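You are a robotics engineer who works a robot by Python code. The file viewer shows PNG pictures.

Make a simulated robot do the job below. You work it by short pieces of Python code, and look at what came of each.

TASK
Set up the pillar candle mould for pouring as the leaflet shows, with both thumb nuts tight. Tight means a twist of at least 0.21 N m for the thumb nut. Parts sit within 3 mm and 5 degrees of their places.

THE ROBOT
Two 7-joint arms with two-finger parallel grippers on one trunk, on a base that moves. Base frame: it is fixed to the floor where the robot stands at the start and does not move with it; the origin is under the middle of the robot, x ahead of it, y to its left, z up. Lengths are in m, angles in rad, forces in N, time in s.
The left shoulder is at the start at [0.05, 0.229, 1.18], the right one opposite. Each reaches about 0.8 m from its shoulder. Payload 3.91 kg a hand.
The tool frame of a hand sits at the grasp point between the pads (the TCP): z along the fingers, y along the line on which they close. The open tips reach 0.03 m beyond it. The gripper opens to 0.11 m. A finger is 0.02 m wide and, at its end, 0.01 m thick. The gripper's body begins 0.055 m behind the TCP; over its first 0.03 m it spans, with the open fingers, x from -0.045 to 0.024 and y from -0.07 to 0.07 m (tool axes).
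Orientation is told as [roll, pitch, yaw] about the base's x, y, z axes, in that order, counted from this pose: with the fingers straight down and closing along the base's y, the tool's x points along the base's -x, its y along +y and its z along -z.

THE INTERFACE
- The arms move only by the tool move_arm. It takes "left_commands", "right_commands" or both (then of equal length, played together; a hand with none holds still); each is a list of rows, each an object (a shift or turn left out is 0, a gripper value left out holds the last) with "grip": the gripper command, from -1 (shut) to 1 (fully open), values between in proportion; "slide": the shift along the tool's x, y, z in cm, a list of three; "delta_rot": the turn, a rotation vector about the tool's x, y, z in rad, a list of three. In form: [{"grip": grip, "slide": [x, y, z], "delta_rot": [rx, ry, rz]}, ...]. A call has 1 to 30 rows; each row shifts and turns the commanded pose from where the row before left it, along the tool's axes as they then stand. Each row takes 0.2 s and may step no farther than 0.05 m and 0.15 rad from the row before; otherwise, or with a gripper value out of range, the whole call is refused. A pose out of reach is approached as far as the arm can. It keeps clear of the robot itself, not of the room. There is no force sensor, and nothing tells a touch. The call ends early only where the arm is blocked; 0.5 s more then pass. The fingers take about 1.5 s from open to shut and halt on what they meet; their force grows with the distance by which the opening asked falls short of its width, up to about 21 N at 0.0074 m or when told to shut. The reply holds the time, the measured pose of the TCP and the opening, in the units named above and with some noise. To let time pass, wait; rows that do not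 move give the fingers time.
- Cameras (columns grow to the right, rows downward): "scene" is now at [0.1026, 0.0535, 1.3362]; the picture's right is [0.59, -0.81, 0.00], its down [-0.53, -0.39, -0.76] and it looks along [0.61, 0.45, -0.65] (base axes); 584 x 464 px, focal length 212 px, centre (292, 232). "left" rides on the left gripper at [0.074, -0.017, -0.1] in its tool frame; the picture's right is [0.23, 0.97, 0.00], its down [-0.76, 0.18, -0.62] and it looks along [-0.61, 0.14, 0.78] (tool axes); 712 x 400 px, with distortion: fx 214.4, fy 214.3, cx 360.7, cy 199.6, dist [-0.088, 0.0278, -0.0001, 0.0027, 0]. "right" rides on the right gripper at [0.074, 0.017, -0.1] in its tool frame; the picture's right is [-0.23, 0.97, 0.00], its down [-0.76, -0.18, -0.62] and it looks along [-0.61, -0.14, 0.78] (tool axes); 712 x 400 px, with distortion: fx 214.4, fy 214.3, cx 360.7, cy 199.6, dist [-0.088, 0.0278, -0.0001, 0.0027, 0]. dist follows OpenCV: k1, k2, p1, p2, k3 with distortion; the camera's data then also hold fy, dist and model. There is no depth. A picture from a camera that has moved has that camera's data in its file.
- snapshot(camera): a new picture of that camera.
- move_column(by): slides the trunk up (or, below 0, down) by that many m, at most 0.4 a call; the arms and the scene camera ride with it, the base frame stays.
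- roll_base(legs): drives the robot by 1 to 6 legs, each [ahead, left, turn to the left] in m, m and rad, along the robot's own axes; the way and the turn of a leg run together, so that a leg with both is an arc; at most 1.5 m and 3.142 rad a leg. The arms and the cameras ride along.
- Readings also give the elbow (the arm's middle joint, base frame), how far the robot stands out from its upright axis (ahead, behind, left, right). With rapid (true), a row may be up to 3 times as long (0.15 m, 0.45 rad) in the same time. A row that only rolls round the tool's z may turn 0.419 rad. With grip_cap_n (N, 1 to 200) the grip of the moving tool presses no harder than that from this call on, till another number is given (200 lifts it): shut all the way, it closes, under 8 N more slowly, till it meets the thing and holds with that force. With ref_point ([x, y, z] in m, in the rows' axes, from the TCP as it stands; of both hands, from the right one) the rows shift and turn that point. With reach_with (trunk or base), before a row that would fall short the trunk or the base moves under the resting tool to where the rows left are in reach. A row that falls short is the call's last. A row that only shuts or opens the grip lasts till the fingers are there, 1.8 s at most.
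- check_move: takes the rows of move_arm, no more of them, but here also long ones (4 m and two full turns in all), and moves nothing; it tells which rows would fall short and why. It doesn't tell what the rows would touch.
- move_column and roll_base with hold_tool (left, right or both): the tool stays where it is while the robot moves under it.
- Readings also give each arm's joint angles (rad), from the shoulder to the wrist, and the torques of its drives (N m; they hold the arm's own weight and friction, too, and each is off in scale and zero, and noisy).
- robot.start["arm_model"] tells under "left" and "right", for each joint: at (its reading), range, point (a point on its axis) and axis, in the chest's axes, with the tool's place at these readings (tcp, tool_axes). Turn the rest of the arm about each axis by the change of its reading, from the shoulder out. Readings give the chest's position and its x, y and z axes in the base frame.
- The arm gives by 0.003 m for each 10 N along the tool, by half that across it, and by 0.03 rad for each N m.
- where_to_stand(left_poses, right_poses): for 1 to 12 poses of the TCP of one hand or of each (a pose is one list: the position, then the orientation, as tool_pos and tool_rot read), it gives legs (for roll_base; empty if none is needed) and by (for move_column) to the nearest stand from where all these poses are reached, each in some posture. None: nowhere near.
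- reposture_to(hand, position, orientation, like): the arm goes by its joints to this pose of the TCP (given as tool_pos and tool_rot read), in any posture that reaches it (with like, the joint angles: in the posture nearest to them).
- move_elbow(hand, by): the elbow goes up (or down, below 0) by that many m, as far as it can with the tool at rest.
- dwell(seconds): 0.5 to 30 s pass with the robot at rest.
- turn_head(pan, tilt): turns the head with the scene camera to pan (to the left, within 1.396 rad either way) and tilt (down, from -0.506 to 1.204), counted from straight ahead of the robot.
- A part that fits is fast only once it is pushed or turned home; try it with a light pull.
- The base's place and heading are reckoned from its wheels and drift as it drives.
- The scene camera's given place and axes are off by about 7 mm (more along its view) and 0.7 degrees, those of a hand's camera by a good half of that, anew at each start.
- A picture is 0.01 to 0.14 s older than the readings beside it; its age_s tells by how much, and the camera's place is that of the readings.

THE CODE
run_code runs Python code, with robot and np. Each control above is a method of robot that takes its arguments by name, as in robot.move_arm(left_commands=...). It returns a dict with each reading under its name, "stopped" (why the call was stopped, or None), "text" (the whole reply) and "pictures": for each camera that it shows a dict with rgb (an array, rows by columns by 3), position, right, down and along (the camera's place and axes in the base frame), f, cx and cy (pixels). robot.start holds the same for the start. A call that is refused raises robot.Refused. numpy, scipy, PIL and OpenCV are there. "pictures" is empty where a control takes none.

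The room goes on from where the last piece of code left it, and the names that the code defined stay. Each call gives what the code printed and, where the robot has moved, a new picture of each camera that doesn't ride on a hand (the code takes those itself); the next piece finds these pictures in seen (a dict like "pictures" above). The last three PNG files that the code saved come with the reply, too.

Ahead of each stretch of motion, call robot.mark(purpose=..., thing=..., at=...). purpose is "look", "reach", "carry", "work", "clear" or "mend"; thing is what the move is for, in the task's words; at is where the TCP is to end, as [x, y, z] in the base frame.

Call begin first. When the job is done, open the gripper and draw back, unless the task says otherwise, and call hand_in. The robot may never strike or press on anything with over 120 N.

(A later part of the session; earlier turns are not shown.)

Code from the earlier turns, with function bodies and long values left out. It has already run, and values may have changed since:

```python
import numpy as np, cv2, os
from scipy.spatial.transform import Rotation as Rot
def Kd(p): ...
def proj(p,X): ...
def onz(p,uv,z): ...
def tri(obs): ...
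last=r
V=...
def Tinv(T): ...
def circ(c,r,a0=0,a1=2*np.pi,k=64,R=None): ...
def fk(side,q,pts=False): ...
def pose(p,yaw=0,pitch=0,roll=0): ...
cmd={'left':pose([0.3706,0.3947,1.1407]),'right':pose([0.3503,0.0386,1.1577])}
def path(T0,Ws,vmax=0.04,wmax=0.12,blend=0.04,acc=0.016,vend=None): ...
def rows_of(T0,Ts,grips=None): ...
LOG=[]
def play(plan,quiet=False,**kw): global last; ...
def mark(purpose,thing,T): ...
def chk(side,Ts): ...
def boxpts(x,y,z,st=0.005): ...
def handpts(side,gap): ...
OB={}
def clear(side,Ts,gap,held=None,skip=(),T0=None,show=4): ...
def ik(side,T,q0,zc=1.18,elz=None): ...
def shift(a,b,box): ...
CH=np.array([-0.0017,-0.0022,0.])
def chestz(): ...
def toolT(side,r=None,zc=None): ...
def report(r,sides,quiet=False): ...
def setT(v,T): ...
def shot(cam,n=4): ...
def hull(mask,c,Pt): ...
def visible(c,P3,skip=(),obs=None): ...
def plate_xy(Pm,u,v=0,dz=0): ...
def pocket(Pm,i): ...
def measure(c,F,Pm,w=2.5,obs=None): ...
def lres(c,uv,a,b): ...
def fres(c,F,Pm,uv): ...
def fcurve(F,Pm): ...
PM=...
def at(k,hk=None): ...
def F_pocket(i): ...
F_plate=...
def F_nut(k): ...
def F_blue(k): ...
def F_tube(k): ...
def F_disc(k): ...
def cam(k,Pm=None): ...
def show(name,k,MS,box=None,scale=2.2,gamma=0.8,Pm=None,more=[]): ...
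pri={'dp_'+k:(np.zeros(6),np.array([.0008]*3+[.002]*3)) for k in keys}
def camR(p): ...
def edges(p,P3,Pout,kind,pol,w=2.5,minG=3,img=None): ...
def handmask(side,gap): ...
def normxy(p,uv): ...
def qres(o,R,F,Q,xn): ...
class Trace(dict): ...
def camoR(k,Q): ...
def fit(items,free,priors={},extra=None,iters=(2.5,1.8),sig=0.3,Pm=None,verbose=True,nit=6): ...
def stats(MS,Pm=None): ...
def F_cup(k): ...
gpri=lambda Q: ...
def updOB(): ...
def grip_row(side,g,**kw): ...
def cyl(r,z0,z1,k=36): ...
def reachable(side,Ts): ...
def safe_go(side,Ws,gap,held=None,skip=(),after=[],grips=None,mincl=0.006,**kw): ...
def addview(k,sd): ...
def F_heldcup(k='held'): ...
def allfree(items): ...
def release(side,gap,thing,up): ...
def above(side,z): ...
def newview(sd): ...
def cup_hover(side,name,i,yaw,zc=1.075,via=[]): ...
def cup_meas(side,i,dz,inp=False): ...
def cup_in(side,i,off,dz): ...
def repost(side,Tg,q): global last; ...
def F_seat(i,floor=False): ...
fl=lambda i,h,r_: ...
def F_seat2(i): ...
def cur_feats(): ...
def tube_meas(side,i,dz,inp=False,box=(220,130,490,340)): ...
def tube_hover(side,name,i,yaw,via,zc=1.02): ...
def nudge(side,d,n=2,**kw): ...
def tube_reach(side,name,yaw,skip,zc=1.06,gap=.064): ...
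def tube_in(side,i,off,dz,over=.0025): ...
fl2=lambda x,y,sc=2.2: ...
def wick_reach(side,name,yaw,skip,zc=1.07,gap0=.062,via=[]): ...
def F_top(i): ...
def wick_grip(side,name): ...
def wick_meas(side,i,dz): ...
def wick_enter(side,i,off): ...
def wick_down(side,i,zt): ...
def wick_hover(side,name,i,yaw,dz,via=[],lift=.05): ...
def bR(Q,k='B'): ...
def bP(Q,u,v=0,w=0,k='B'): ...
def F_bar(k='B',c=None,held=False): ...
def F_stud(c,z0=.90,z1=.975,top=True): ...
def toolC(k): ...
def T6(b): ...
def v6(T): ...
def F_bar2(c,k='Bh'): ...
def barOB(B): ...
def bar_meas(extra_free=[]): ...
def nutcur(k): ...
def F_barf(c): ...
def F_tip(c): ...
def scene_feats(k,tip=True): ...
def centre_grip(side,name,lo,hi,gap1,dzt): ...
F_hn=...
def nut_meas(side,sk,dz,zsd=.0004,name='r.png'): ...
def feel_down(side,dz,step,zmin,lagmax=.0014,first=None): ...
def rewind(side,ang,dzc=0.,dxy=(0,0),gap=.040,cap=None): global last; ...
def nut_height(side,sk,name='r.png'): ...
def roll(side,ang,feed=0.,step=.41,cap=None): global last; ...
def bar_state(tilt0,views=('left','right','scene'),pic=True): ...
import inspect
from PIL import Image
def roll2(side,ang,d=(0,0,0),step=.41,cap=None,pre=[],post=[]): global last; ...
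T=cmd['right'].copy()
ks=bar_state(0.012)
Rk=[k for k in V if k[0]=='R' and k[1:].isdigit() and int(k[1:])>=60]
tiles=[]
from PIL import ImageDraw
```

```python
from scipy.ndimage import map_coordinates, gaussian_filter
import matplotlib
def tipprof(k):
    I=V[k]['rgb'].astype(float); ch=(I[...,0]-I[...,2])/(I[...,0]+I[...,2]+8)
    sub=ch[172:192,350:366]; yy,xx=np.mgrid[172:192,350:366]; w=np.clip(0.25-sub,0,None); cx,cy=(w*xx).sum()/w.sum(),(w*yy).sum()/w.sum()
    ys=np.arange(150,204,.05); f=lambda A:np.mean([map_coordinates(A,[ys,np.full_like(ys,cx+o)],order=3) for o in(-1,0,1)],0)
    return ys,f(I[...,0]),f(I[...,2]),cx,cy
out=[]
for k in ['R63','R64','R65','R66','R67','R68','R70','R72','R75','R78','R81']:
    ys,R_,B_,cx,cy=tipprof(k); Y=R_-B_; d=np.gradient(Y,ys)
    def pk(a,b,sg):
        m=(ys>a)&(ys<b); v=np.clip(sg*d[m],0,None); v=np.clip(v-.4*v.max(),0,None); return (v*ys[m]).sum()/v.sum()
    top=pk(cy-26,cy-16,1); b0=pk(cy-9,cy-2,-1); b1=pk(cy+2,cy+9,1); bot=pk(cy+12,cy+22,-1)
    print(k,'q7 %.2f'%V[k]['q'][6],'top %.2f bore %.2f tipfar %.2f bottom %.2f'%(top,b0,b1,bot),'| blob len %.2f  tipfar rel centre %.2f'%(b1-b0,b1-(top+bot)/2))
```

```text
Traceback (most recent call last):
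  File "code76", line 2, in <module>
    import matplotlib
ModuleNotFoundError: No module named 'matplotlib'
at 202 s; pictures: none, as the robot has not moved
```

```python
from scipy.ndimage import map_coordinates, gaussian_filter
def tipprof(k):
    I=V[k]['rgb'].astype(float); ch=(I[...,0]-I[...,2])/(I[...,0]+I[...,2]+8)
    sub=ch[172:192,350:366]; yy,xx=np.mgrid[172:192,350:366]; w=np.clip(0.25-sub,0,None); cx,cy=(w*xx).sum()/w.sum(),(w*yy).sum()/w.sum()
    ys=np.arange(150,204,.05); f=lambda A:np.mean([map_coordinates(A,[ys,np.full_like(ys,cx+o)],order=3) for o in(-1,0,1)],0)
    return ys,f(I[...,0]),f(I[...,2]),cx,cy
def tiplen(k):
    ys,R_,B_,cx,cy=tipprof(k); Y=R_-B_; d=np.gradient(Y,ys)
    def pk(a,b,sg):
        m=(ys>a)&(ys<b); v=np.clip(sg*d[m],0,None); v=np.clip(v-.4*v.max(),0,None); return (v*ys[m]).sum()/v.sum()
    top=pk(cy-26,cy-16,1); b0=pk(cy-9,cy-2,-1); b1=pk(cy+2,cy+9,1); bot=pk(cy+12,cy+22,-1)
    print(k,'q7 %.2f'%V[k]['q'][6],'top %.2f bore %.2f tipfar %.2f bottom %.2f'%(top,b0,b1,bot),'| blob len %.2f  tipfar rel centre %.2f'%(b1-b0,b1-(top+bot)/2))
for k in ['R63','R64','R65','R66','R67','R68','R70','R72','R75','R78','R81']: tiplen(k)
```

```text
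R63 q7 -2.77 top 161.07 bore 176.13 tipfar 186.22 bottom 200.13 | blob len 10.09  tipfar rel centre 5.62
R64 q7 2.86 top 161.02 bore 176.67 tipfar 186.67 bottom 200.11 | blob len 10.00  tipfar rel centre 6.11
R65 q7 2.86 top 162.46 bore 177.72 tipfar 188.29 bottom 201.41 | blob len 10.57  tipfar rel centre 6.36
R66 q7 2.86 top 162.35 bore 177.03 tipfar 188.03 bottom 200.60 | blob len 11.00  tipfar rel centre 6.55
R67 q7 2.86 top 162.67 bore 177.40 tipfar 189.49 bottom 201.41 | blob len 12.10  tipfar rel centre 7.45
R68 q7 2.86 top 158.54 bore 173.39 tipfar 186.21 bottom 197.10 | blob len 12.82  tipfar rel centre 8.39
R70 q7 2.86 top 158.44 bore 173.41 tipfar 186.19 bottom 197.05 | blob len 12.78  tipfar rel centre 8.45
R72 q7 2.86 top 158.45 bore 173.40 tipfar 186.18 bottom 197.05 | blob len 12.78  tipfar rel centre 8.43
R75 q7 -0.13 top 158.35 bore 173.25 tipfar 186.03 bottom 196.74 | blob len 12.77  tipfar rel centre 8.48
R78 q7 -0.13 top 158.41 bore 173.29 tipfar 186.05 bottom 196.69 | blob len 12.77  tipfar rel centre 8.51
R81 q7 -2.74 top 158.52 bore 173.36 tipfar 185.59 bottom 197.15 | blob len 12.24  tipfar rel centre 7.76
at 202 s; pictures: none, as the robot has not moved
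```

```python
print([j['range'] for j in robot.start['arm_model']['right']['joints']] if 'joints' in robot.start['arm_model']['right'] else robot.start['arm_model']['right'])
print(OB['nutA'],OB['bar0'],OB['bar43'],OB['studR'],OB['w3'])
k='R81'; c=cam(k)
Image.fromarray(V[k]['rgb']).resize((1424,800),Image.LANCZOS).save('r.png')
Image.fromarray(V[ks[2]]['rgb'][270:320,345:405]).resize((960,800),Image.BICUBIC).save('s.png')
```

```text
{'at': [1.80711, 0.12427, -1.27688, 1.68564, -1.2898, 1.85528, -1.50482], 'range': [[-1.15192, 2.96706], [-0.40143, 2.56563], [-2.56563, 2.56563], [0.03491, 2.51327], [-2.86234, 2.86234], [-2.00713, 2.00713], [-3.00197, 3.00197]], 'point': [[0.05, -0.1646, 0.0], [0.05, -0.229, 0.0], [0.1397, -0.2405, 0.0216], [0.35, -0.2484, 0.0782], [0.3632, -0.1568, 0.1105], [0.3503, 0.0386, 0.1677], [0.3503, 0.0386, 0.1127]], 'axis': [[0.0, -1.0, 0.0], [0.2341, 0.0, -0.9722], [0.9647, -0.124, 0.2323], [-0.259, -0.2874, 0.9221], [-0.0632, 0.9577, 0.2807], [-0.9978, -0.0659, 0.0], [0.0, 0.0, -1.0]], 'slides': [False, False, False, False, False, False, False], 'tcp': [0.3503, 0.0386, -0.0223], 'tool_axes': [[-1.0, 0.0001, 0.0], [0.0001, 1.0, 0.0], [0.0, 0.0, -1.0]]}
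(np.float64(0.3147183785460641), np.float64(-0.21258577207407311), 0.016, 0.86, 0.876) (np.float64(0.3271206692522304), np.float64(-0.1657179128644639), 0.016, np.float64(0.9777509558639244), np.float64(0.9857509558639244)) (np.float64(0.3551206692522304), np.float64(0.14428208713553609), 0.016, np.float64(0.9777509558639244), np.float64(0.9857509558639244)) (np.float64(0.34151760449828383), np.float64(-0.16074365793660006), 0.004, 0.88, 1.005) (np.float64(0.3412), np.float64(-0.1094), 0.002, 0.88, 1.027)
at 202 s; pictures: r.png, s.png
```

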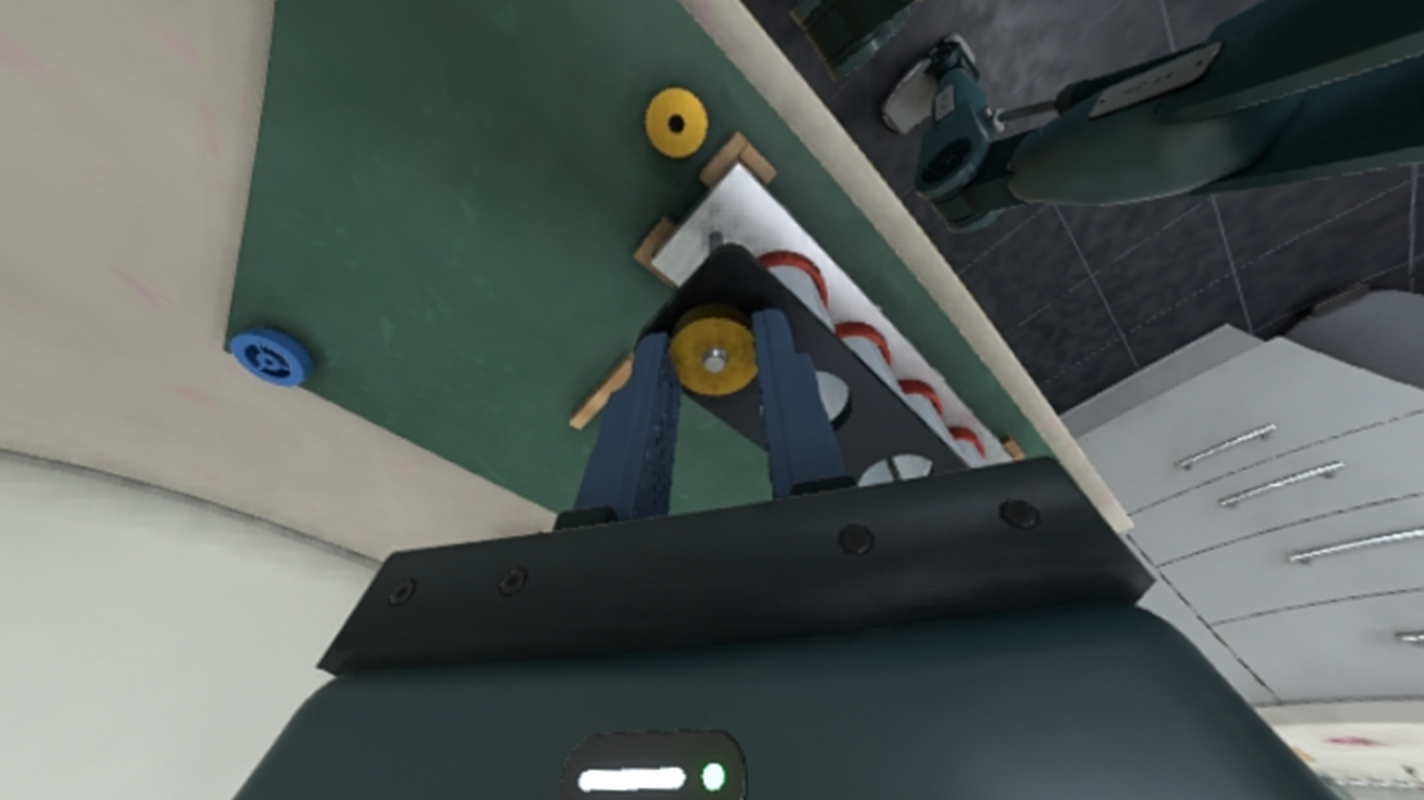

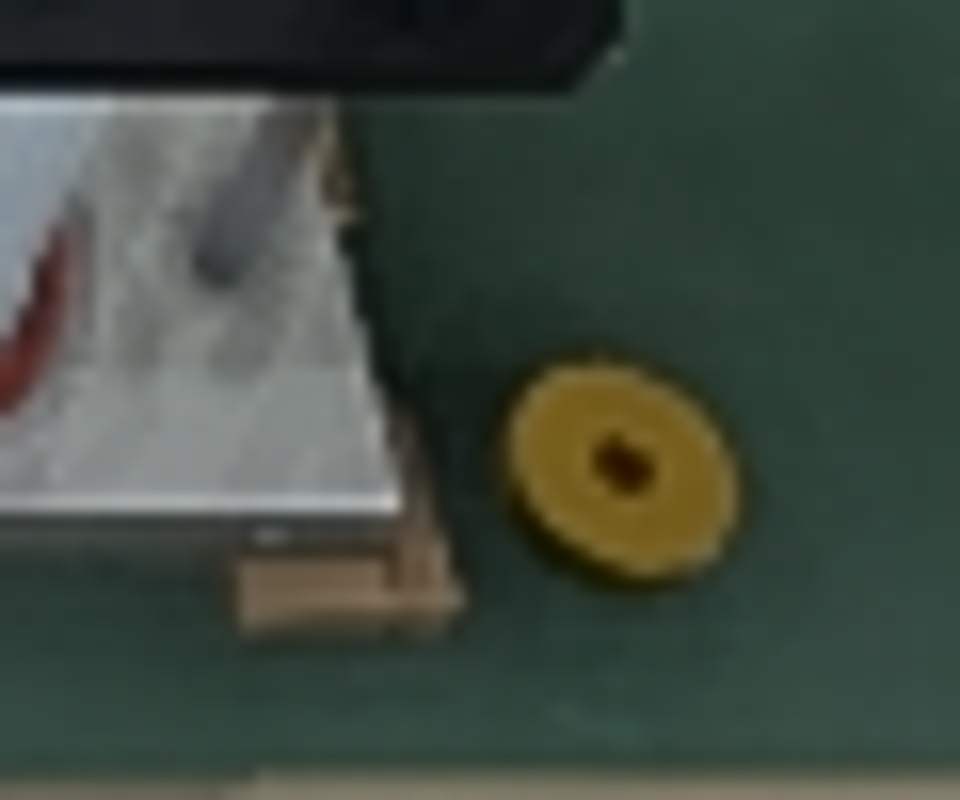

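```python
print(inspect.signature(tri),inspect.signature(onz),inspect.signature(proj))
kS=ks[2]
for z in (0.866,0.870,0.874):
    print(z,[np.round(onz(cam('R81'),np.array(uv)/2-.25,z),4).tolist() for uv in [(738,131),(700,177),(776,173)]], np.round(onz(cam(kS),[345+458/16-.5,270+596/16-.5],z),4))
def leanpose(pg,yaw,tilt,h):
    """tool leaning by tilt deg about its closing axis, top toward the camera side; the point h along the fingers from the TCP lies at pg"""
    T=pose([0,0,0],yaw); T[:3,:3]=T[:3,:3]@Rot.from_euler('y',-tilt,degrees=True).as_matrix(); T[:3,3]=np.array(pg)-T[:3,2]*h; return T
for i,(x,y) in enumerate([(0.3005,-0.1835),(0.3055,-0.1835),(0.311,-0.1835),(0.3165,-0.1835),(0.322,-0.1835),(0.3005,-0.178),(0.3005,-0.172),(0.3005,-0.166)]): OB['blk%d'%i]=(x,y,.0045,.86,.873)
OB['nR']=(*PM['sR'],.0155,.985,1.002)
q0=np.array(last['right_joint angles'])
for yaw in (55,62,70,80,90):
    for tilt in (12,16,20):
        T=leanpose([*PM['nutA'],PM['zmat'][0]+.009],yaw,tilt,.0235)
        q,e=ik('right',T,q0,chestz()); print(yaw,tilt,'tool z',T[:3,2].round(2),'q',q.round(2),'e %.3f'%e,end=' ')
        clear('right',[T],.04,skip=('nutA',),T0=T,show=3)
```

```text
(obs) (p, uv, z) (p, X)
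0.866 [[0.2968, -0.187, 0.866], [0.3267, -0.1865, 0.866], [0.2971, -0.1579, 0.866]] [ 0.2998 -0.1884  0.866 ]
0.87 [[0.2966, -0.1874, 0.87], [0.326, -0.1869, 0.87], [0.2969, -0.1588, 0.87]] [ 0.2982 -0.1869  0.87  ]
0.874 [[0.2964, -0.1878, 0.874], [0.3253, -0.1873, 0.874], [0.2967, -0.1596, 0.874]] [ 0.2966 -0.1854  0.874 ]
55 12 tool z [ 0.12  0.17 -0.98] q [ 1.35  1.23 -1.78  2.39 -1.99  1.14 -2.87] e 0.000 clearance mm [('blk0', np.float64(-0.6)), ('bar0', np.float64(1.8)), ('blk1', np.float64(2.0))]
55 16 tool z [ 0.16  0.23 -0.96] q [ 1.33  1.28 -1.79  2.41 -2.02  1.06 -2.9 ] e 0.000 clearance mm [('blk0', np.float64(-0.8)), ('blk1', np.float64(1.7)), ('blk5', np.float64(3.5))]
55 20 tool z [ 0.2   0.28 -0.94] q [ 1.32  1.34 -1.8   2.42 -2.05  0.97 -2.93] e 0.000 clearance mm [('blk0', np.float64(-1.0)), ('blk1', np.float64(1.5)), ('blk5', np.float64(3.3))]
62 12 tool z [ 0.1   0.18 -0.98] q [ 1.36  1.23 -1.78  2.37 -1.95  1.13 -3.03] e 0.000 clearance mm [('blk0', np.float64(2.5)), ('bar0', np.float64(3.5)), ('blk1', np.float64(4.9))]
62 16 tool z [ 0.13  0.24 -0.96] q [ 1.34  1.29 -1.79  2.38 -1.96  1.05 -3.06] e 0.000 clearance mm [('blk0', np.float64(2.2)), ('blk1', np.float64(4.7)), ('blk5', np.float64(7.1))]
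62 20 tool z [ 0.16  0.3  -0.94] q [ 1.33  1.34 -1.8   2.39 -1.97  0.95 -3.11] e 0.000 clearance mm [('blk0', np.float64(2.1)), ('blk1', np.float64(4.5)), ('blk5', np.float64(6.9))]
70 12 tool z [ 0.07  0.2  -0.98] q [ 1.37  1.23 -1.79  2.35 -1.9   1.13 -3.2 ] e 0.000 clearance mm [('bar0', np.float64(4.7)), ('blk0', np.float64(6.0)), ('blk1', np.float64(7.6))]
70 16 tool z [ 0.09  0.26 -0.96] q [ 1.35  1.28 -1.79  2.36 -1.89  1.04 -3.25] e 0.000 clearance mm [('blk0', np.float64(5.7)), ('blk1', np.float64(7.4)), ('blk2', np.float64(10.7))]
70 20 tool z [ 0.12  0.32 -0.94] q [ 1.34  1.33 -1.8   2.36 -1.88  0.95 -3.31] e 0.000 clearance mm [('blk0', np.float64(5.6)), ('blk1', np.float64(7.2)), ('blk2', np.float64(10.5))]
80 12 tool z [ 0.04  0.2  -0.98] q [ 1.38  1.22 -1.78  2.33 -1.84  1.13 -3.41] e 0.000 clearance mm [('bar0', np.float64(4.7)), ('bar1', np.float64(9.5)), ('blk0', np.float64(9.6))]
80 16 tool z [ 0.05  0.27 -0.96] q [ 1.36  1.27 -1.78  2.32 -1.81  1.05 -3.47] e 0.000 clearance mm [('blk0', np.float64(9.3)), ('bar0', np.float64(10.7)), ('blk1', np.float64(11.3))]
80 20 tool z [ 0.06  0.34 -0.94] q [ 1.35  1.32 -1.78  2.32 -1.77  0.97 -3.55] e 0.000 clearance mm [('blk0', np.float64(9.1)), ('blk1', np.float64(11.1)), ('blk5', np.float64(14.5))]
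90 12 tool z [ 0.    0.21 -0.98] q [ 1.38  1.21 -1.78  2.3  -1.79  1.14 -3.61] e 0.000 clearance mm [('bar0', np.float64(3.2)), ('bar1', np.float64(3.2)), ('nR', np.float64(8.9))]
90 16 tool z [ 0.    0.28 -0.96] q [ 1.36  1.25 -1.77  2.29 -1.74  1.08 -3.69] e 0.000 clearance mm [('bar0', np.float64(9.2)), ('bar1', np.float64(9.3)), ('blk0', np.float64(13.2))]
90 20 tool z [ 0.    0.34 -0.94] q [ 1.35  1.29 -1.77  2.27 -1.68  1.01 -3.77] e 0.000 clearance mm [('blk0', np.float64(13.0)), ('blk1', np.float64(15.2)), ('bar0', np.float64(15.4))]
at 202 s; pictures: none, as the robot has not moved
```

```python
def leanpose(pg,yaw,tilt,pt):
    T=pose([0,0,0],yaw); T[:3,:3]=T[:3,:3]@Rot.from_euler('y',-tilt,degrees=True).as_matrix(); T[:3,3]=np.array(pg)-T[:3,:3]@np.array(pt); return T
def back(T,d): T=T.copy(); T[:3,3]-=T[:3,2]*d; return T
ptA=np.array([-.004,0,.026]); pgA=np.array([*PM['nutA'],PM['zmat'][0]+.0105])
TgA=leanpose(pgA+[-.0008,.001,.001],55,15,ptA)
Tup=back(leanpose(pgA,48,15,ptA),.15); Tmid=back(TgA,.05)
Ws=[above('right',1.05),Tup,Tmid,TgA]
Ts=path(cmd['right'],Ws,vend=.008)
print(len(Ts),Tup[:3,3],TgA[:3,3]); clear('right',Ts[2:],.04,skip=('nutA',),T0=Ts[1],show=6)
r=robot.check_move(right_commands=rows_of(cmd['right'],Ts)); print(r['text'])
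q=np.array(last['right_joint angles'])
for T in Ts:
    q,e=ik('right',T,q,chestz()); print(q.round(2),end='; ')
```

```text
10 [ 0.2817 -0.2493  1.0407] [ 0.3078 -0.2203  0.8968]
clearance mm [('blk0', np.float64(3.3)), ('blk1', np.float64(6.1)), ('blk5', np.float64(7.5)), ('blk2', np.float64(9.1)), ('bar0', np.float64(10.6)), ('blk6', np.float64(12.8))]
right hand would fall short: row 5 (row 5: joint 4 at its end (1 is at the shoulder); short by 0.022 m and 0.052 rad; another posture of the arm reaches the last pose; with reach_with the robot looks for a place from which the rows are in reach)
[ 1.69  0.86 -1.54  2.24 -1.43  1.62 -2.74]; [ 1.71  0.94 -1.51  2.29 -1.41  1.61 -2.74]; [ 1.69  1.14 -1.49  2.42 -1.44  1.55 -2.77]; [ 1.68  1.35 -1.48  2.52 -1.47  1.46 -2.83]; [ 1.63  1.48 -1.52  2.56 -1.53  1.37 -2.9 ]; [ 1.55  1.46 -1.59  2.55 -1.65  1.3  -2.94]; [ 1.47  1.41 -1.66  2.51 -1.78  1.21 -2.96]; [ 1.39  1.35 -1.72  2.46 -1.91  1.14 -2.94]; [ 1.34  1.31 -1.75  2.43 -1.98  1.1  -2.91]; [ 1.33  1.29 -1.76  2.42 -2.01  1.09 -2.9 ];
at 202 s; pictures: scene
```

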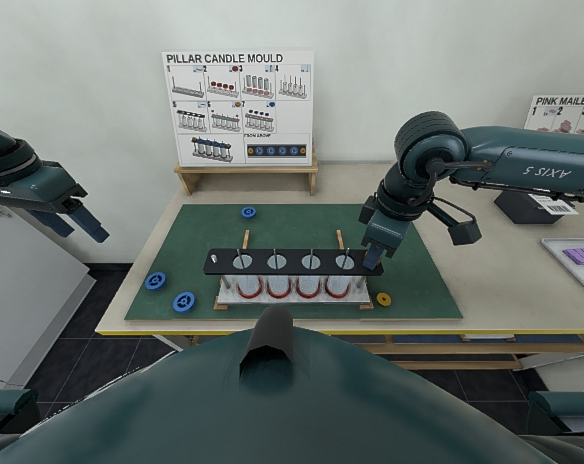

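```python
def sh(T,d): T=T.copy(); T[:3,3]+=d; return T
for d1,y1,d2 in [((.035,-.03,.135),52,(0,-.008,.035)),((.045,-.035,.135),52,(.004,-.01,.035))]:
    T1=leanpose(pgA+d1,y1,13,ptA); Ws=[above('right',1.052),T1,sh(TgA,d2),TgA]
    Ts=path(cmd['right'],Ws,vend=.008,blend=.025)
    print(len(Ts)); clear('right',Ts[1:],.04,skip=('nutA',),T0=Ts[0],show=8)
    r=robot.check_move(right_commands=rows_of(cmd['right'],Ts)); print(r['text'])
    q=np.array(last['right_joint angles'])
    for T in Ts:
        q,e=ik('right',T,q,1.18+0*chestz() if 0 else zc0 if 'zc0' in dir() else chestz()); print((T[:3,3]*1e3).round(0),q[[3,6]].round(2),end='; ')
    print()
print(chestz())
```

```text
9
clearance mm [('blk0', np.float64(3.3)), ('blk1', np.float64(6.1)), ('blk5', np.float64(7.5)), ('blk2', np.float64(9.1)), ('nR', np.float64(9.9)), ('bar0', np.float64(10.6)), ('studR', np.float64(12.7)), ('blk6', np.float64(12.8))]
every row is in reach
[ 341. -160. 1038.] [ 2.24 -2.74]; [ 342. -176. 1048.] [ 2.26 -2.78]; [ 343. -213. 1040.] [ 2.32 -2.9 ]; [ 342. -243. 1027.] [ 2.35 -3.01]; [ 331. -243.  997.] [ 2.4  -3.02]; [ 319. -235.  962.] [ 2.44 -2.99]; [ 309. -227.  926.] [ 2.45 -2.95]; [ 308. -222.  904.] [ 2.43 -2.92]; [ 308. -220.  897.] [ 2.42 -2.91]; 
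9
clearance mm [('blk0', np.float64(3.3)), ('blk1', np.float64(6.1)), ('blk5', np.float64(7.5)), ('blk2', np.float64(9.1)), ('nR', np.float64(10.0)), ('bar0', np.float64(10.6)), ('studR', np.float64(12.2)), ('blk6', np.float64(12.8))]
right hand would fall short: row 4 (row 4: joint 7 at its end (1 is at the shoulder); short by 0.006 m and 0.017 rad; another posture of the arm reaches the last pose; with reach_with the robot looks for a place from which the rows are in reach)
[ 341. -160. 1039.] [ 2.24 -2.74]; [ 344. -178. 1048.] [ 2.26 -2.79]; [ 349. -216. 1040.] [ 2.3  -2.92]; [ 351. -247. 1028.] [ 2.32 -3.04]; [ 340. -247.  998.] [ 2.37 -3.05]; [ 325. -238.  962.] [ 2.42 -3.01]; [ 312. -229.  927.] [ 2.44 -2.97]; [ 309. -222.  904.] [ 2.42 -2.92]; [ 308. -220.  897.] [ 2.42 -2.91]; 
1.1838
at 202 s; pictures: scene
```

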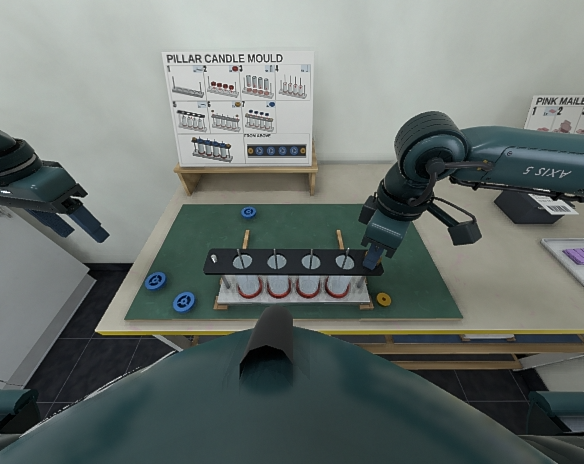

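```python
T1=leanpose(pgA+(.035,-.03,.135),44,13,ptA); Tpre=sh(TgA,(0,-.005,.024))
Ws=[above('right',1.054),T1,Tpre]
Ts=path(cmd['right'],Ws,vend=.01,blend=.022)
cl=clear('right',Ts[1:]+[TgA],.04,skip=('nutA',),T0=Ts[0],show=8); assert reachable('right',Ts+[TgA])
release('right',.04,'thumb nut',1.054)
mark('reach','thumb nut',TgA)
play({'right':(Ts,None)})
ks=bar_state(0.012,views=('left','scene'))
k=newview('right'); Image.fromarray(V[k]['rgb'][60:260,230:490]).resize((1300,1000),Image.LANCZOS).save('r.png')
```

```text
clearance mm [('blk0', np.float64(3.3)), ('blk1', np.float64(6.1)), ('blk5', np.float64(7.5)), ('blk2', np.float64(9.1)), ('nR', np.float64(10.5)), ('bar0', np.float64(10.6)), ('blk6', np.float64(12.8)), ('blk3', np.float64(13.2))]
right t 205.5 cmd [ 0.3078 -0.2253  0.9208] [ -0. -15.  55.] | meas [-1.6 -0.5 -0.4] [-3.  1.  1.] | fk [-1.  -0.8 -0.7] [-3.  1.  1.] zc 1.1838 
   gap 0.0401 q [1.316, 1.323, -1.655, 2.443, -1.92, 1.155, -2.941] tau [4.62, 1.36, 5.68, 3.12, -0.09, -0.26, 0.06]
Bf [340.69 -12.04 988.59  22.81   0.37   7.4 ] plate top at studs L,R: 992.0 985.2
at 205 s; pictures: scene, l.png, s.png, r.png
```

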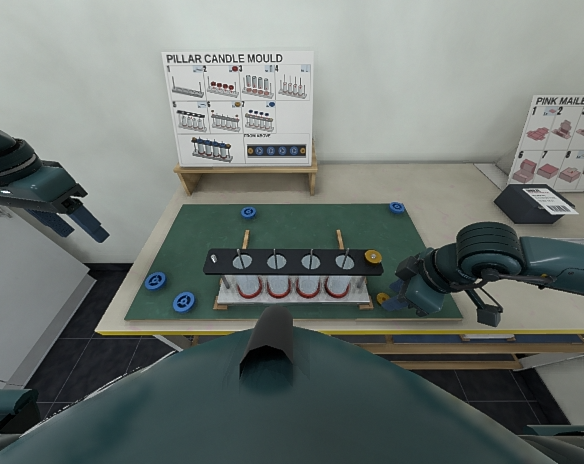

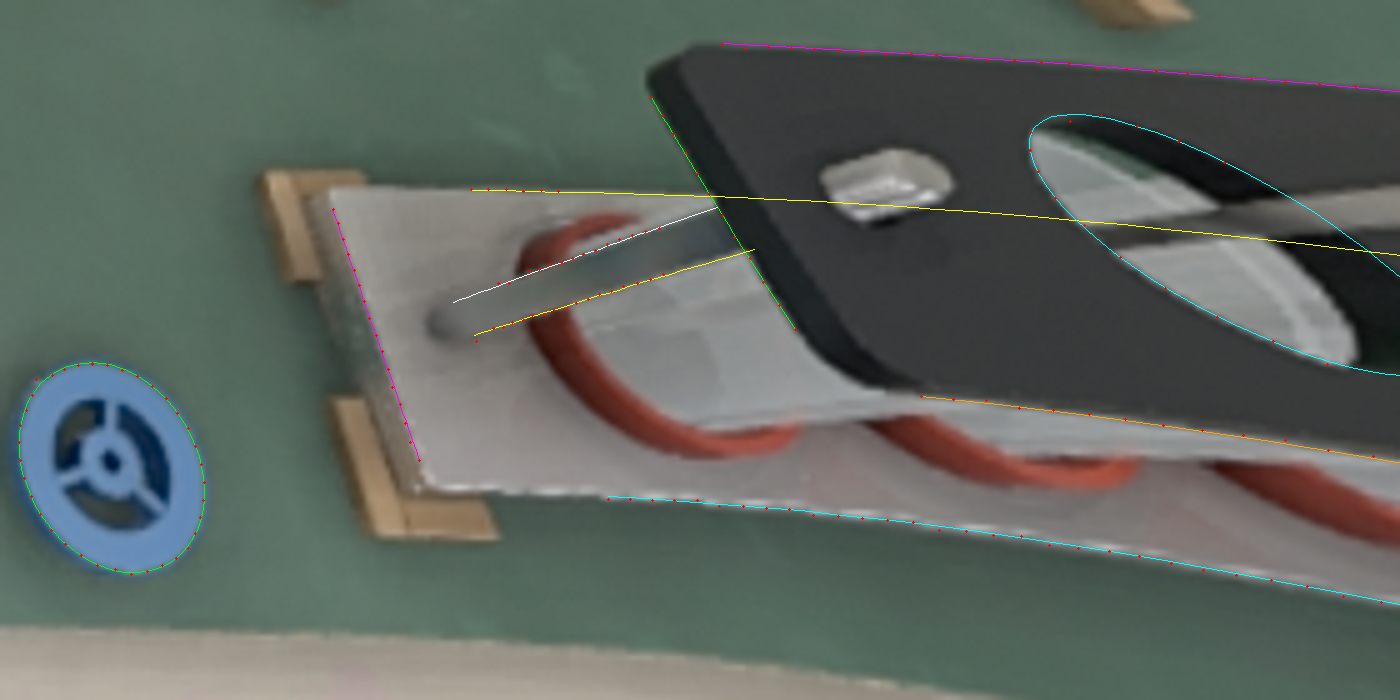

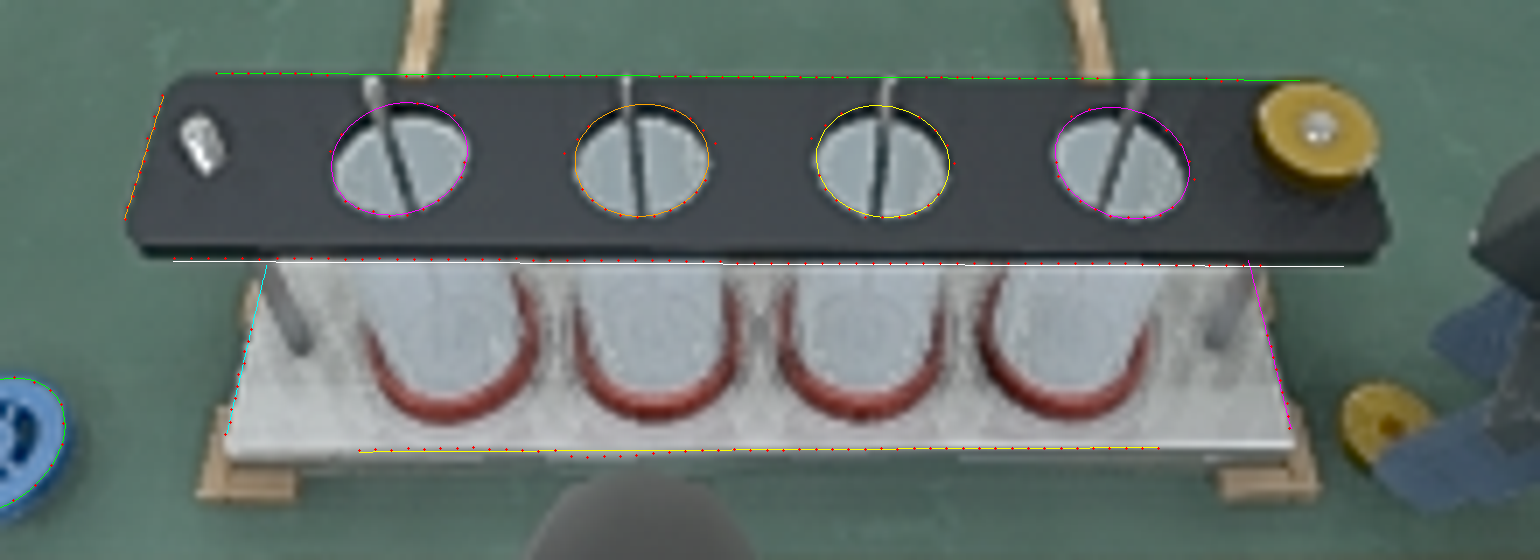

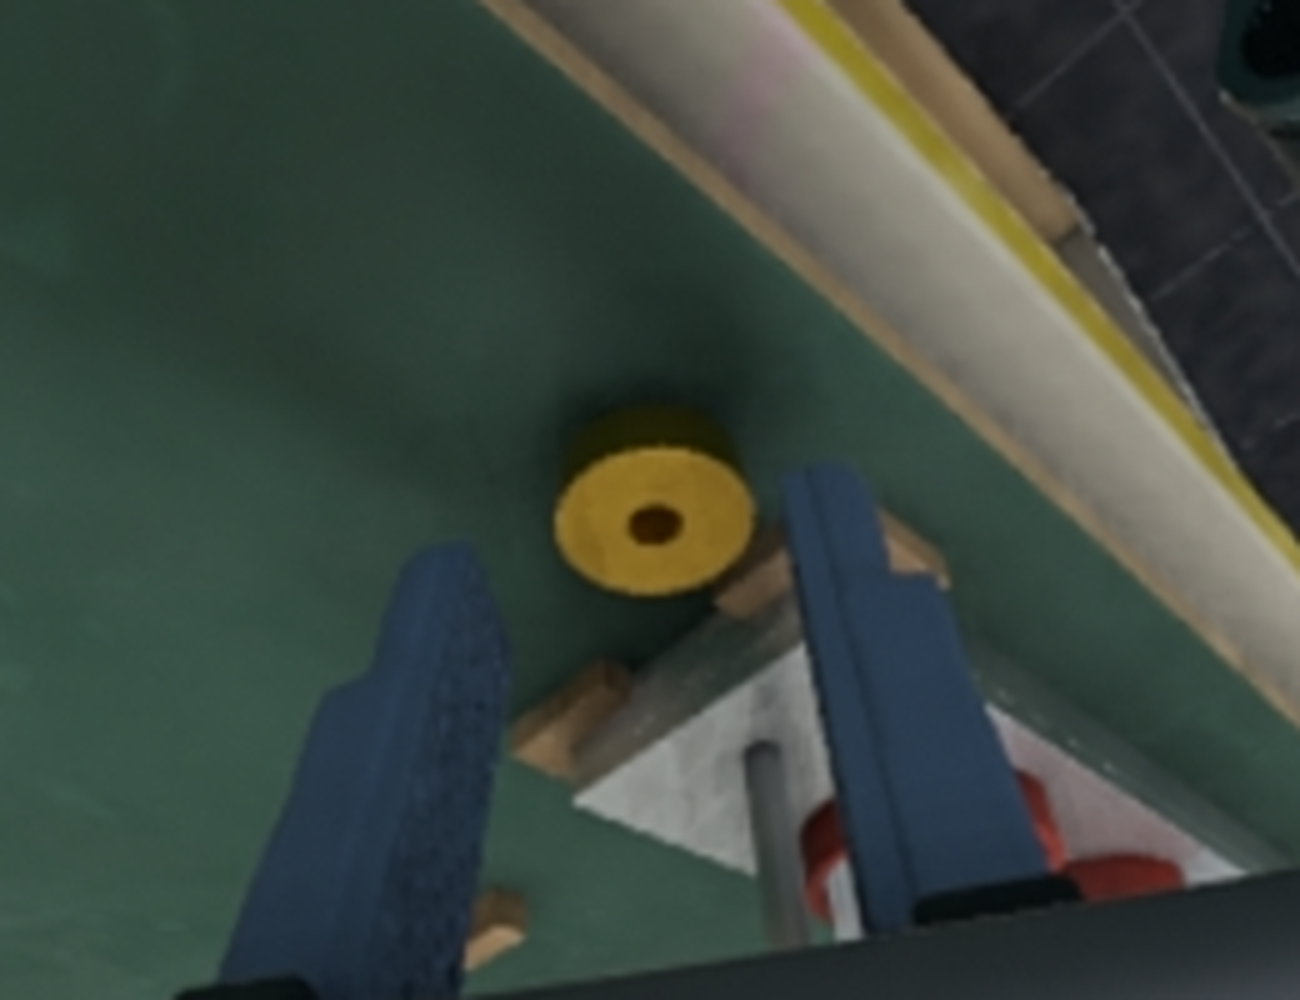

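```python
kA=k
pr={'dp_'+kA:pri['dp_'+kA]}
MS=fit([(kA,F_nut('nutA')+F_plate+F_stud(cam(kA),.885,.93))],list(pr),pr,iters=(3,2,1.5))
Tc=toolC(kA); print('nut axis pt in tool',(Tinv(Tc)@[*pgA,1])[:3]*1e3)
want=leanpose(pgA,55,15,ptA); d=want[:3,3]-Tc[:3,3]; print('move',d*1e3,'->',cmd['right'][:3,3]+d,'planned',TgA[:3,3])
show('r.png',kA,MS,(280,110,490,260),6,.7,more=[circ([*PM['nutA'],PM['zmat'][0]+z],.015) for z in(0,.004)])
Image.fromarray(V[kA]['rgb']).resize((1424,800),Image.LANCZOS).save('l.png')
Tn=sh(cmd['right'],d); clear('right',[Tn],.04,skip=('nutA',),T0=want,show=5); clear('right',[want],.04,skip=('nutA',),T0=want,show=5)
```

```text
dp_R85 [-0.16 -0.16 -0.01  1.14 -0.33  0.14] +- [0.36 0.37 0.46 1.6  1.79 1.28]
nut axis pt in tool [-2.7141  1.2111 50.8514]
move [  1.9127   4.8479 -24.3769] -> [ 0.3098 -0.2204  0.8964] planned [ 0.3078 -0.2203  0.8968]
clearance mm [('blk0', np.float64(2.2)), ('blk1', np.float64(4.9)), ('blk5', np.float64(6.7)), ('blk2', np.float64(8.1)), ('bar0', np.float64(9.5))]
clearance mm [('blk0', np.float64(3.5)), ('blk1', np.float64(6.3)), ('blk5', np.float64(8.0)), ('blk2', np.float64(9.4)), ('bar0', np.float64(10.9))]
at 205 s; pictures: r.png, l.png
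```

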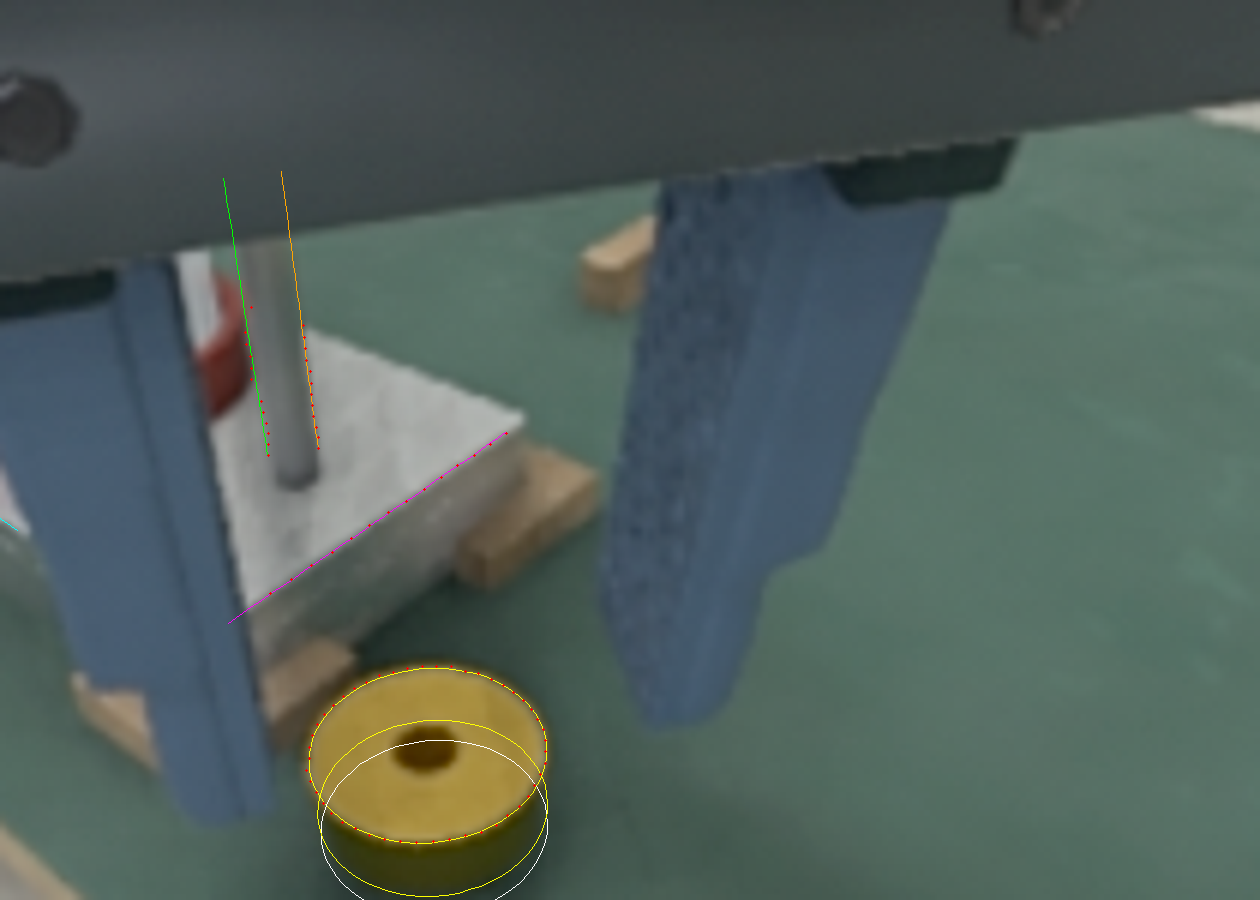

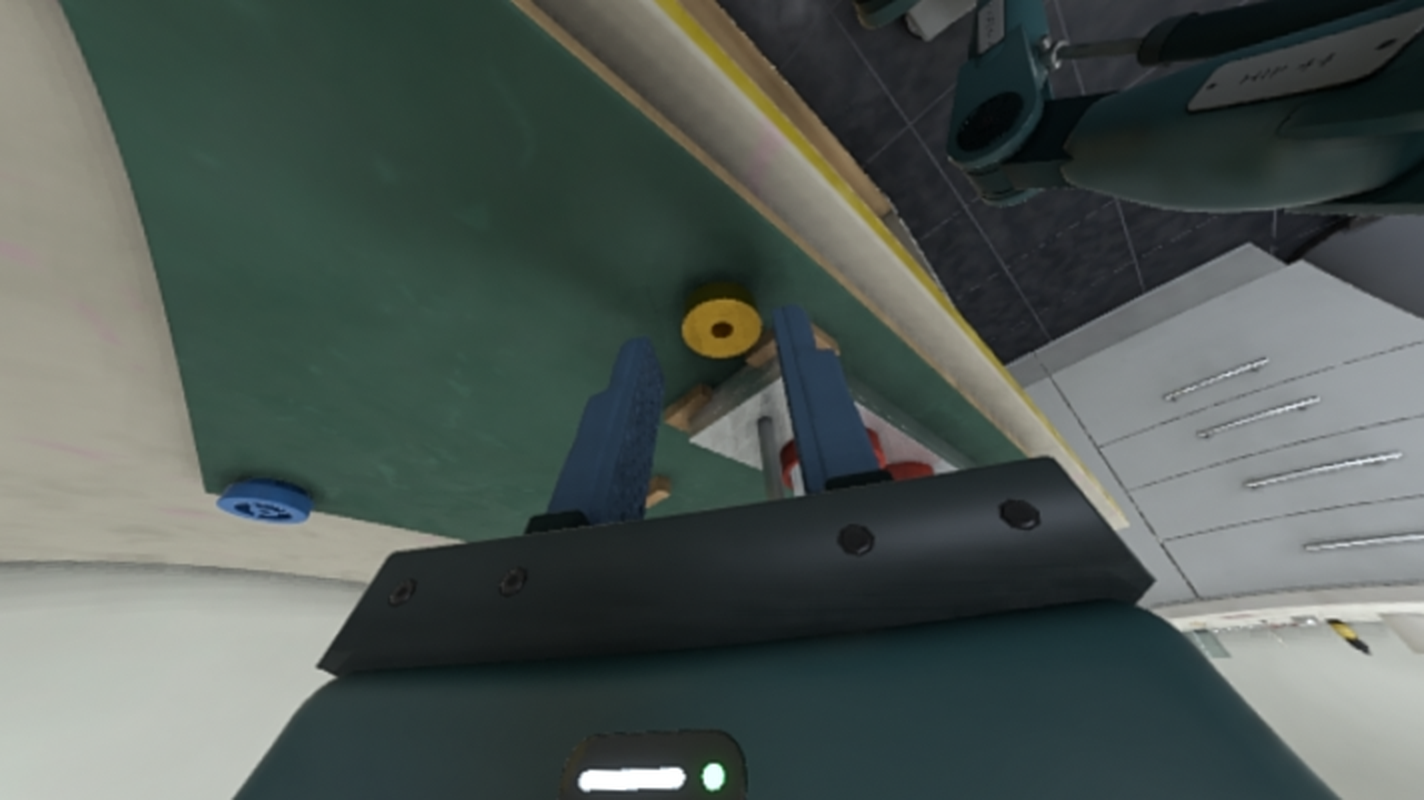

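```python
Tg=sh(cmd['right'],d+[-.0005,-.0003,0]); mark('reach','thumb nut',Tg)
Ts=path(cmd['right'],[Tg],vend=.006,acc=.01); play({'right':(Ts,None)})
kA=newview('right'); pr={'dp_'+kA:pri['dp_'+kA]}
MS=fit([(kA,F_nut('nutA')+F_plate+F_stud(cam(kA),.885,.91))],list(pr),pr,iters=(3,2,1.5))
Tc=toolC(kA); e=(Tinv(Tc)@[*pgA,1])[:3]; print('nut axis pt in tool',e*1e3,'want',ptA*1e3)
show('r.png',kA,MS,(280,110,490,260),6,.7)
if abs(e[1])<.0015 and abs(e[0]-ptA[0])<.002 and abs(e[2]-ptA[2])<.0015:
    r=grip_row('right',-1); assert .026<r['right_finger_gap']<.033
```

```text
right t 206.4 cmd [ 0.3093 -0.2207  0.8964] [ -0. -15.  55.] | meas [ 0.  -1.7 -0.6] [-4.  1.  1.] | fk [-0.7 -1.6 -1.2] [-3.  2.  0.] zc 1.1832 
   gap 0.0401 q [1.319, 1.283, -1.754, 2.407, -2.002, 1.094, -2.908] tau [5.27, 0.4, 6.08, 3.32, -0.04, -0.18, 0.05]
dp_R86 [-0.47 -0.6   0.24  0.23 -0.57  1.39] +- [0.34 0.34 0.42 1.81 1.8  1.56]
nut axis pt in tool [-5.7435  0.4029 26.1214] want [-4.  0. 26.]
right t 207.2 cmd [ 0.3093 -0.2207  0.8964] [ -0. -15.  55.] | meas [-0.  -1.5 -0.4] [-4.  1.  1.] | fk [-1.3 -1.1 -1. ] [-3.  2.  2.] zc 1.1832 
   gap 0.0283 q [1.319, 1.283, -1.754, 2.409, -2.002, 1.094, -2.908] tau [4.97, 1.2, 5.65, 3.11, -0.08, -0.22, -0.01]
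at 207 s; pictures: scene, r.png
```

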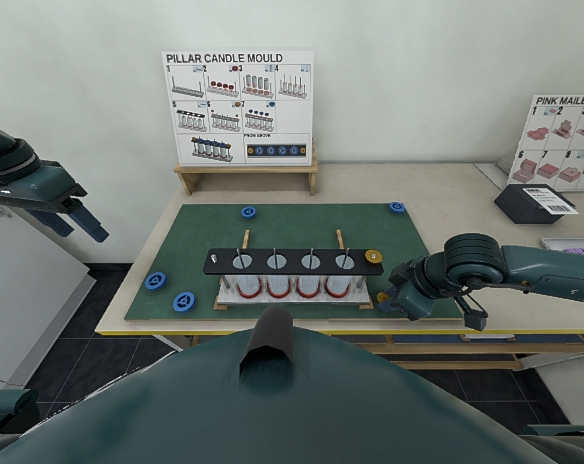

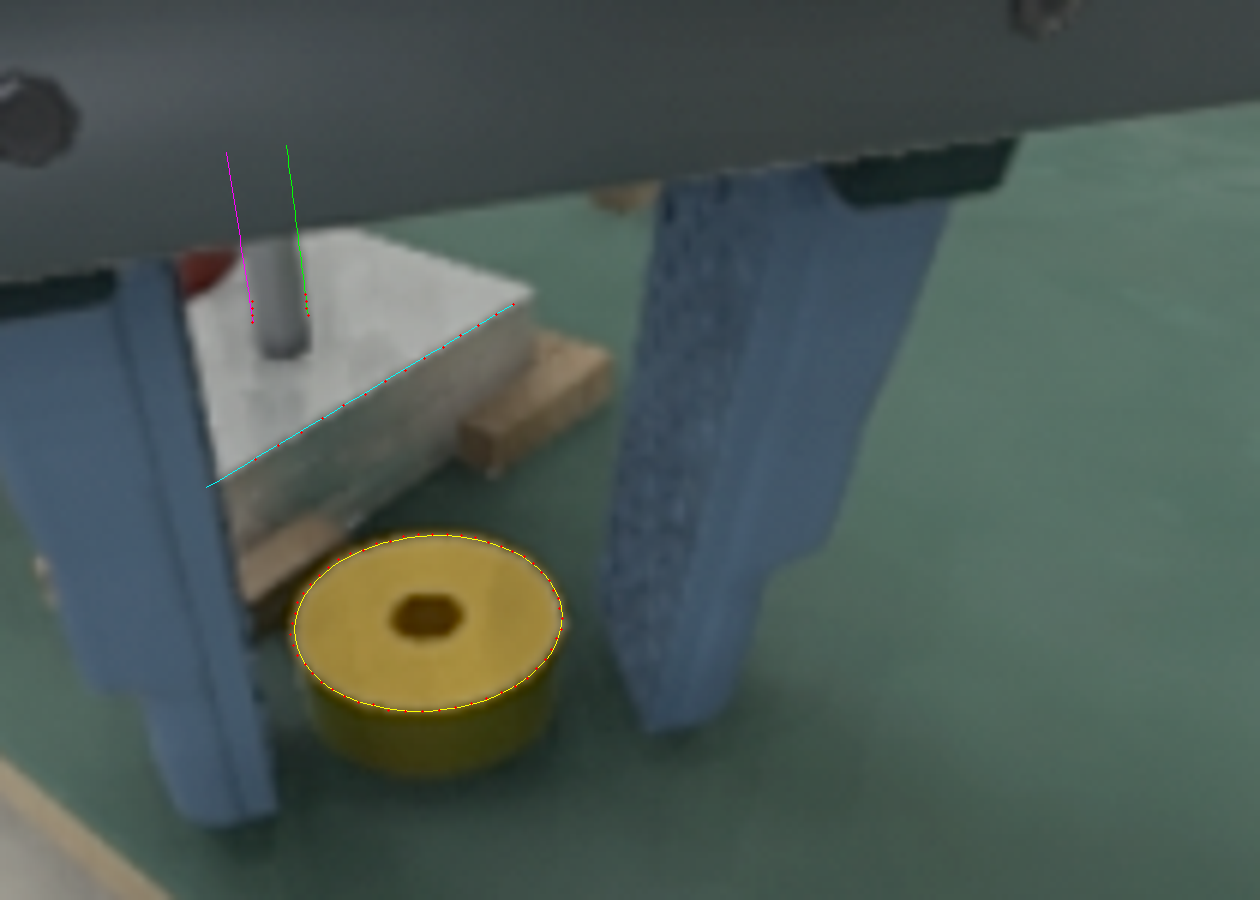

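```python
kA2=newview('right'); print([F[0] for F in F_hn])
PM['hn']=np.array([*PM['nutA'],PM['zmat'][0]]); V[kA2]['OB']['held']=V[kA2]['OB'].pop('nutA')
pr={'dp_'+kA2:(PM['dp_'+kA].copy(),np.array([.0004]*3+[.001]*3)),'hn':(PM['hn'].copy(),np.array([.003,.003,.0004]))}
MS=fit([(kA2,F_plate+F_hn)],list(pr),pr,iters=(2.5,1.5))
NT=Tinv(toolC(kA2)); nin=(NT@[*PM['hn'],1])[:3]; print('nut bottom in tool',nin*1e3)
show('r.png',kA2,MS,(280,110,490,260),6,.7,more=[circ(PM['hn']+[0,0,.004],.015)])
del OB['nutA']
Rg=toolT('right')[:3,:3]
heldA=(cyl(.015,0,.014))@Rg+nin
for y in (62,66,70,74):
    T=pose([*PM['sL'],1.0235],y); print(y,ik('right',T,last['right_joint angles'],chestz())[0].round(2))
Th=leanpose([*PM['sL'],1.0047+.006],66,15,nin)
Ws=[sh(cmd['right'],(0,-.008,.035)),leanpose(pgA+(.035,-.03,.135),44,15,ptA),leanpose([.35,-.20,1.055],46,15,nin),leanpose([*(PM['sL']+[.003,-.01]),1.058],64,15,nin),Th]
Ts=path(cmd['right'],Ws,vend=.008,blend=.035); print(len(Ts))
clear('right',Ts,.03,held=heldA,show=8); print(reachable('right',Ts))
```

```text
['hn', 'hnb']
dp_R87 [ 0.26 -0.86  0.25  0.28 -0.75  0.35] +- [0.25 0.3  0.26 0.94 0.96 0.9 ]
hn [ 315.41 -213.01  861.46] +- [0.34 0.34 0.34]
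nut bottom in tool [-2.7969 -0.32   36.2609]
62 [ 1.63 -0.16 -1.53  1.52 -1.52  1.61 -2.54]
66 [ 1.63 -0.16 -1.53  1.52 -1.52  1.61 -2.61]
70 [ 1.63 -0.16 -1.53  1.52 -1.52  1.61 -2.68]
74 [ 1.63 -0.16 -1.53  1.52 -1.52  1.61 -2.75]
17
clearance mm [('blk0', np.float64(5.1)), ('blk1', np.float64(6.8)), ('blk3', np.float64(9.2)), ('blk2', np.float64(9.7)), ('blk4', np.float64(9.7)), ('blk5', np.float64(10.3)), ('bar0', np.float64(11.0)), ('studL', np.float64(11.7))]
True
at 207 s; pictures: scene, r.png
```

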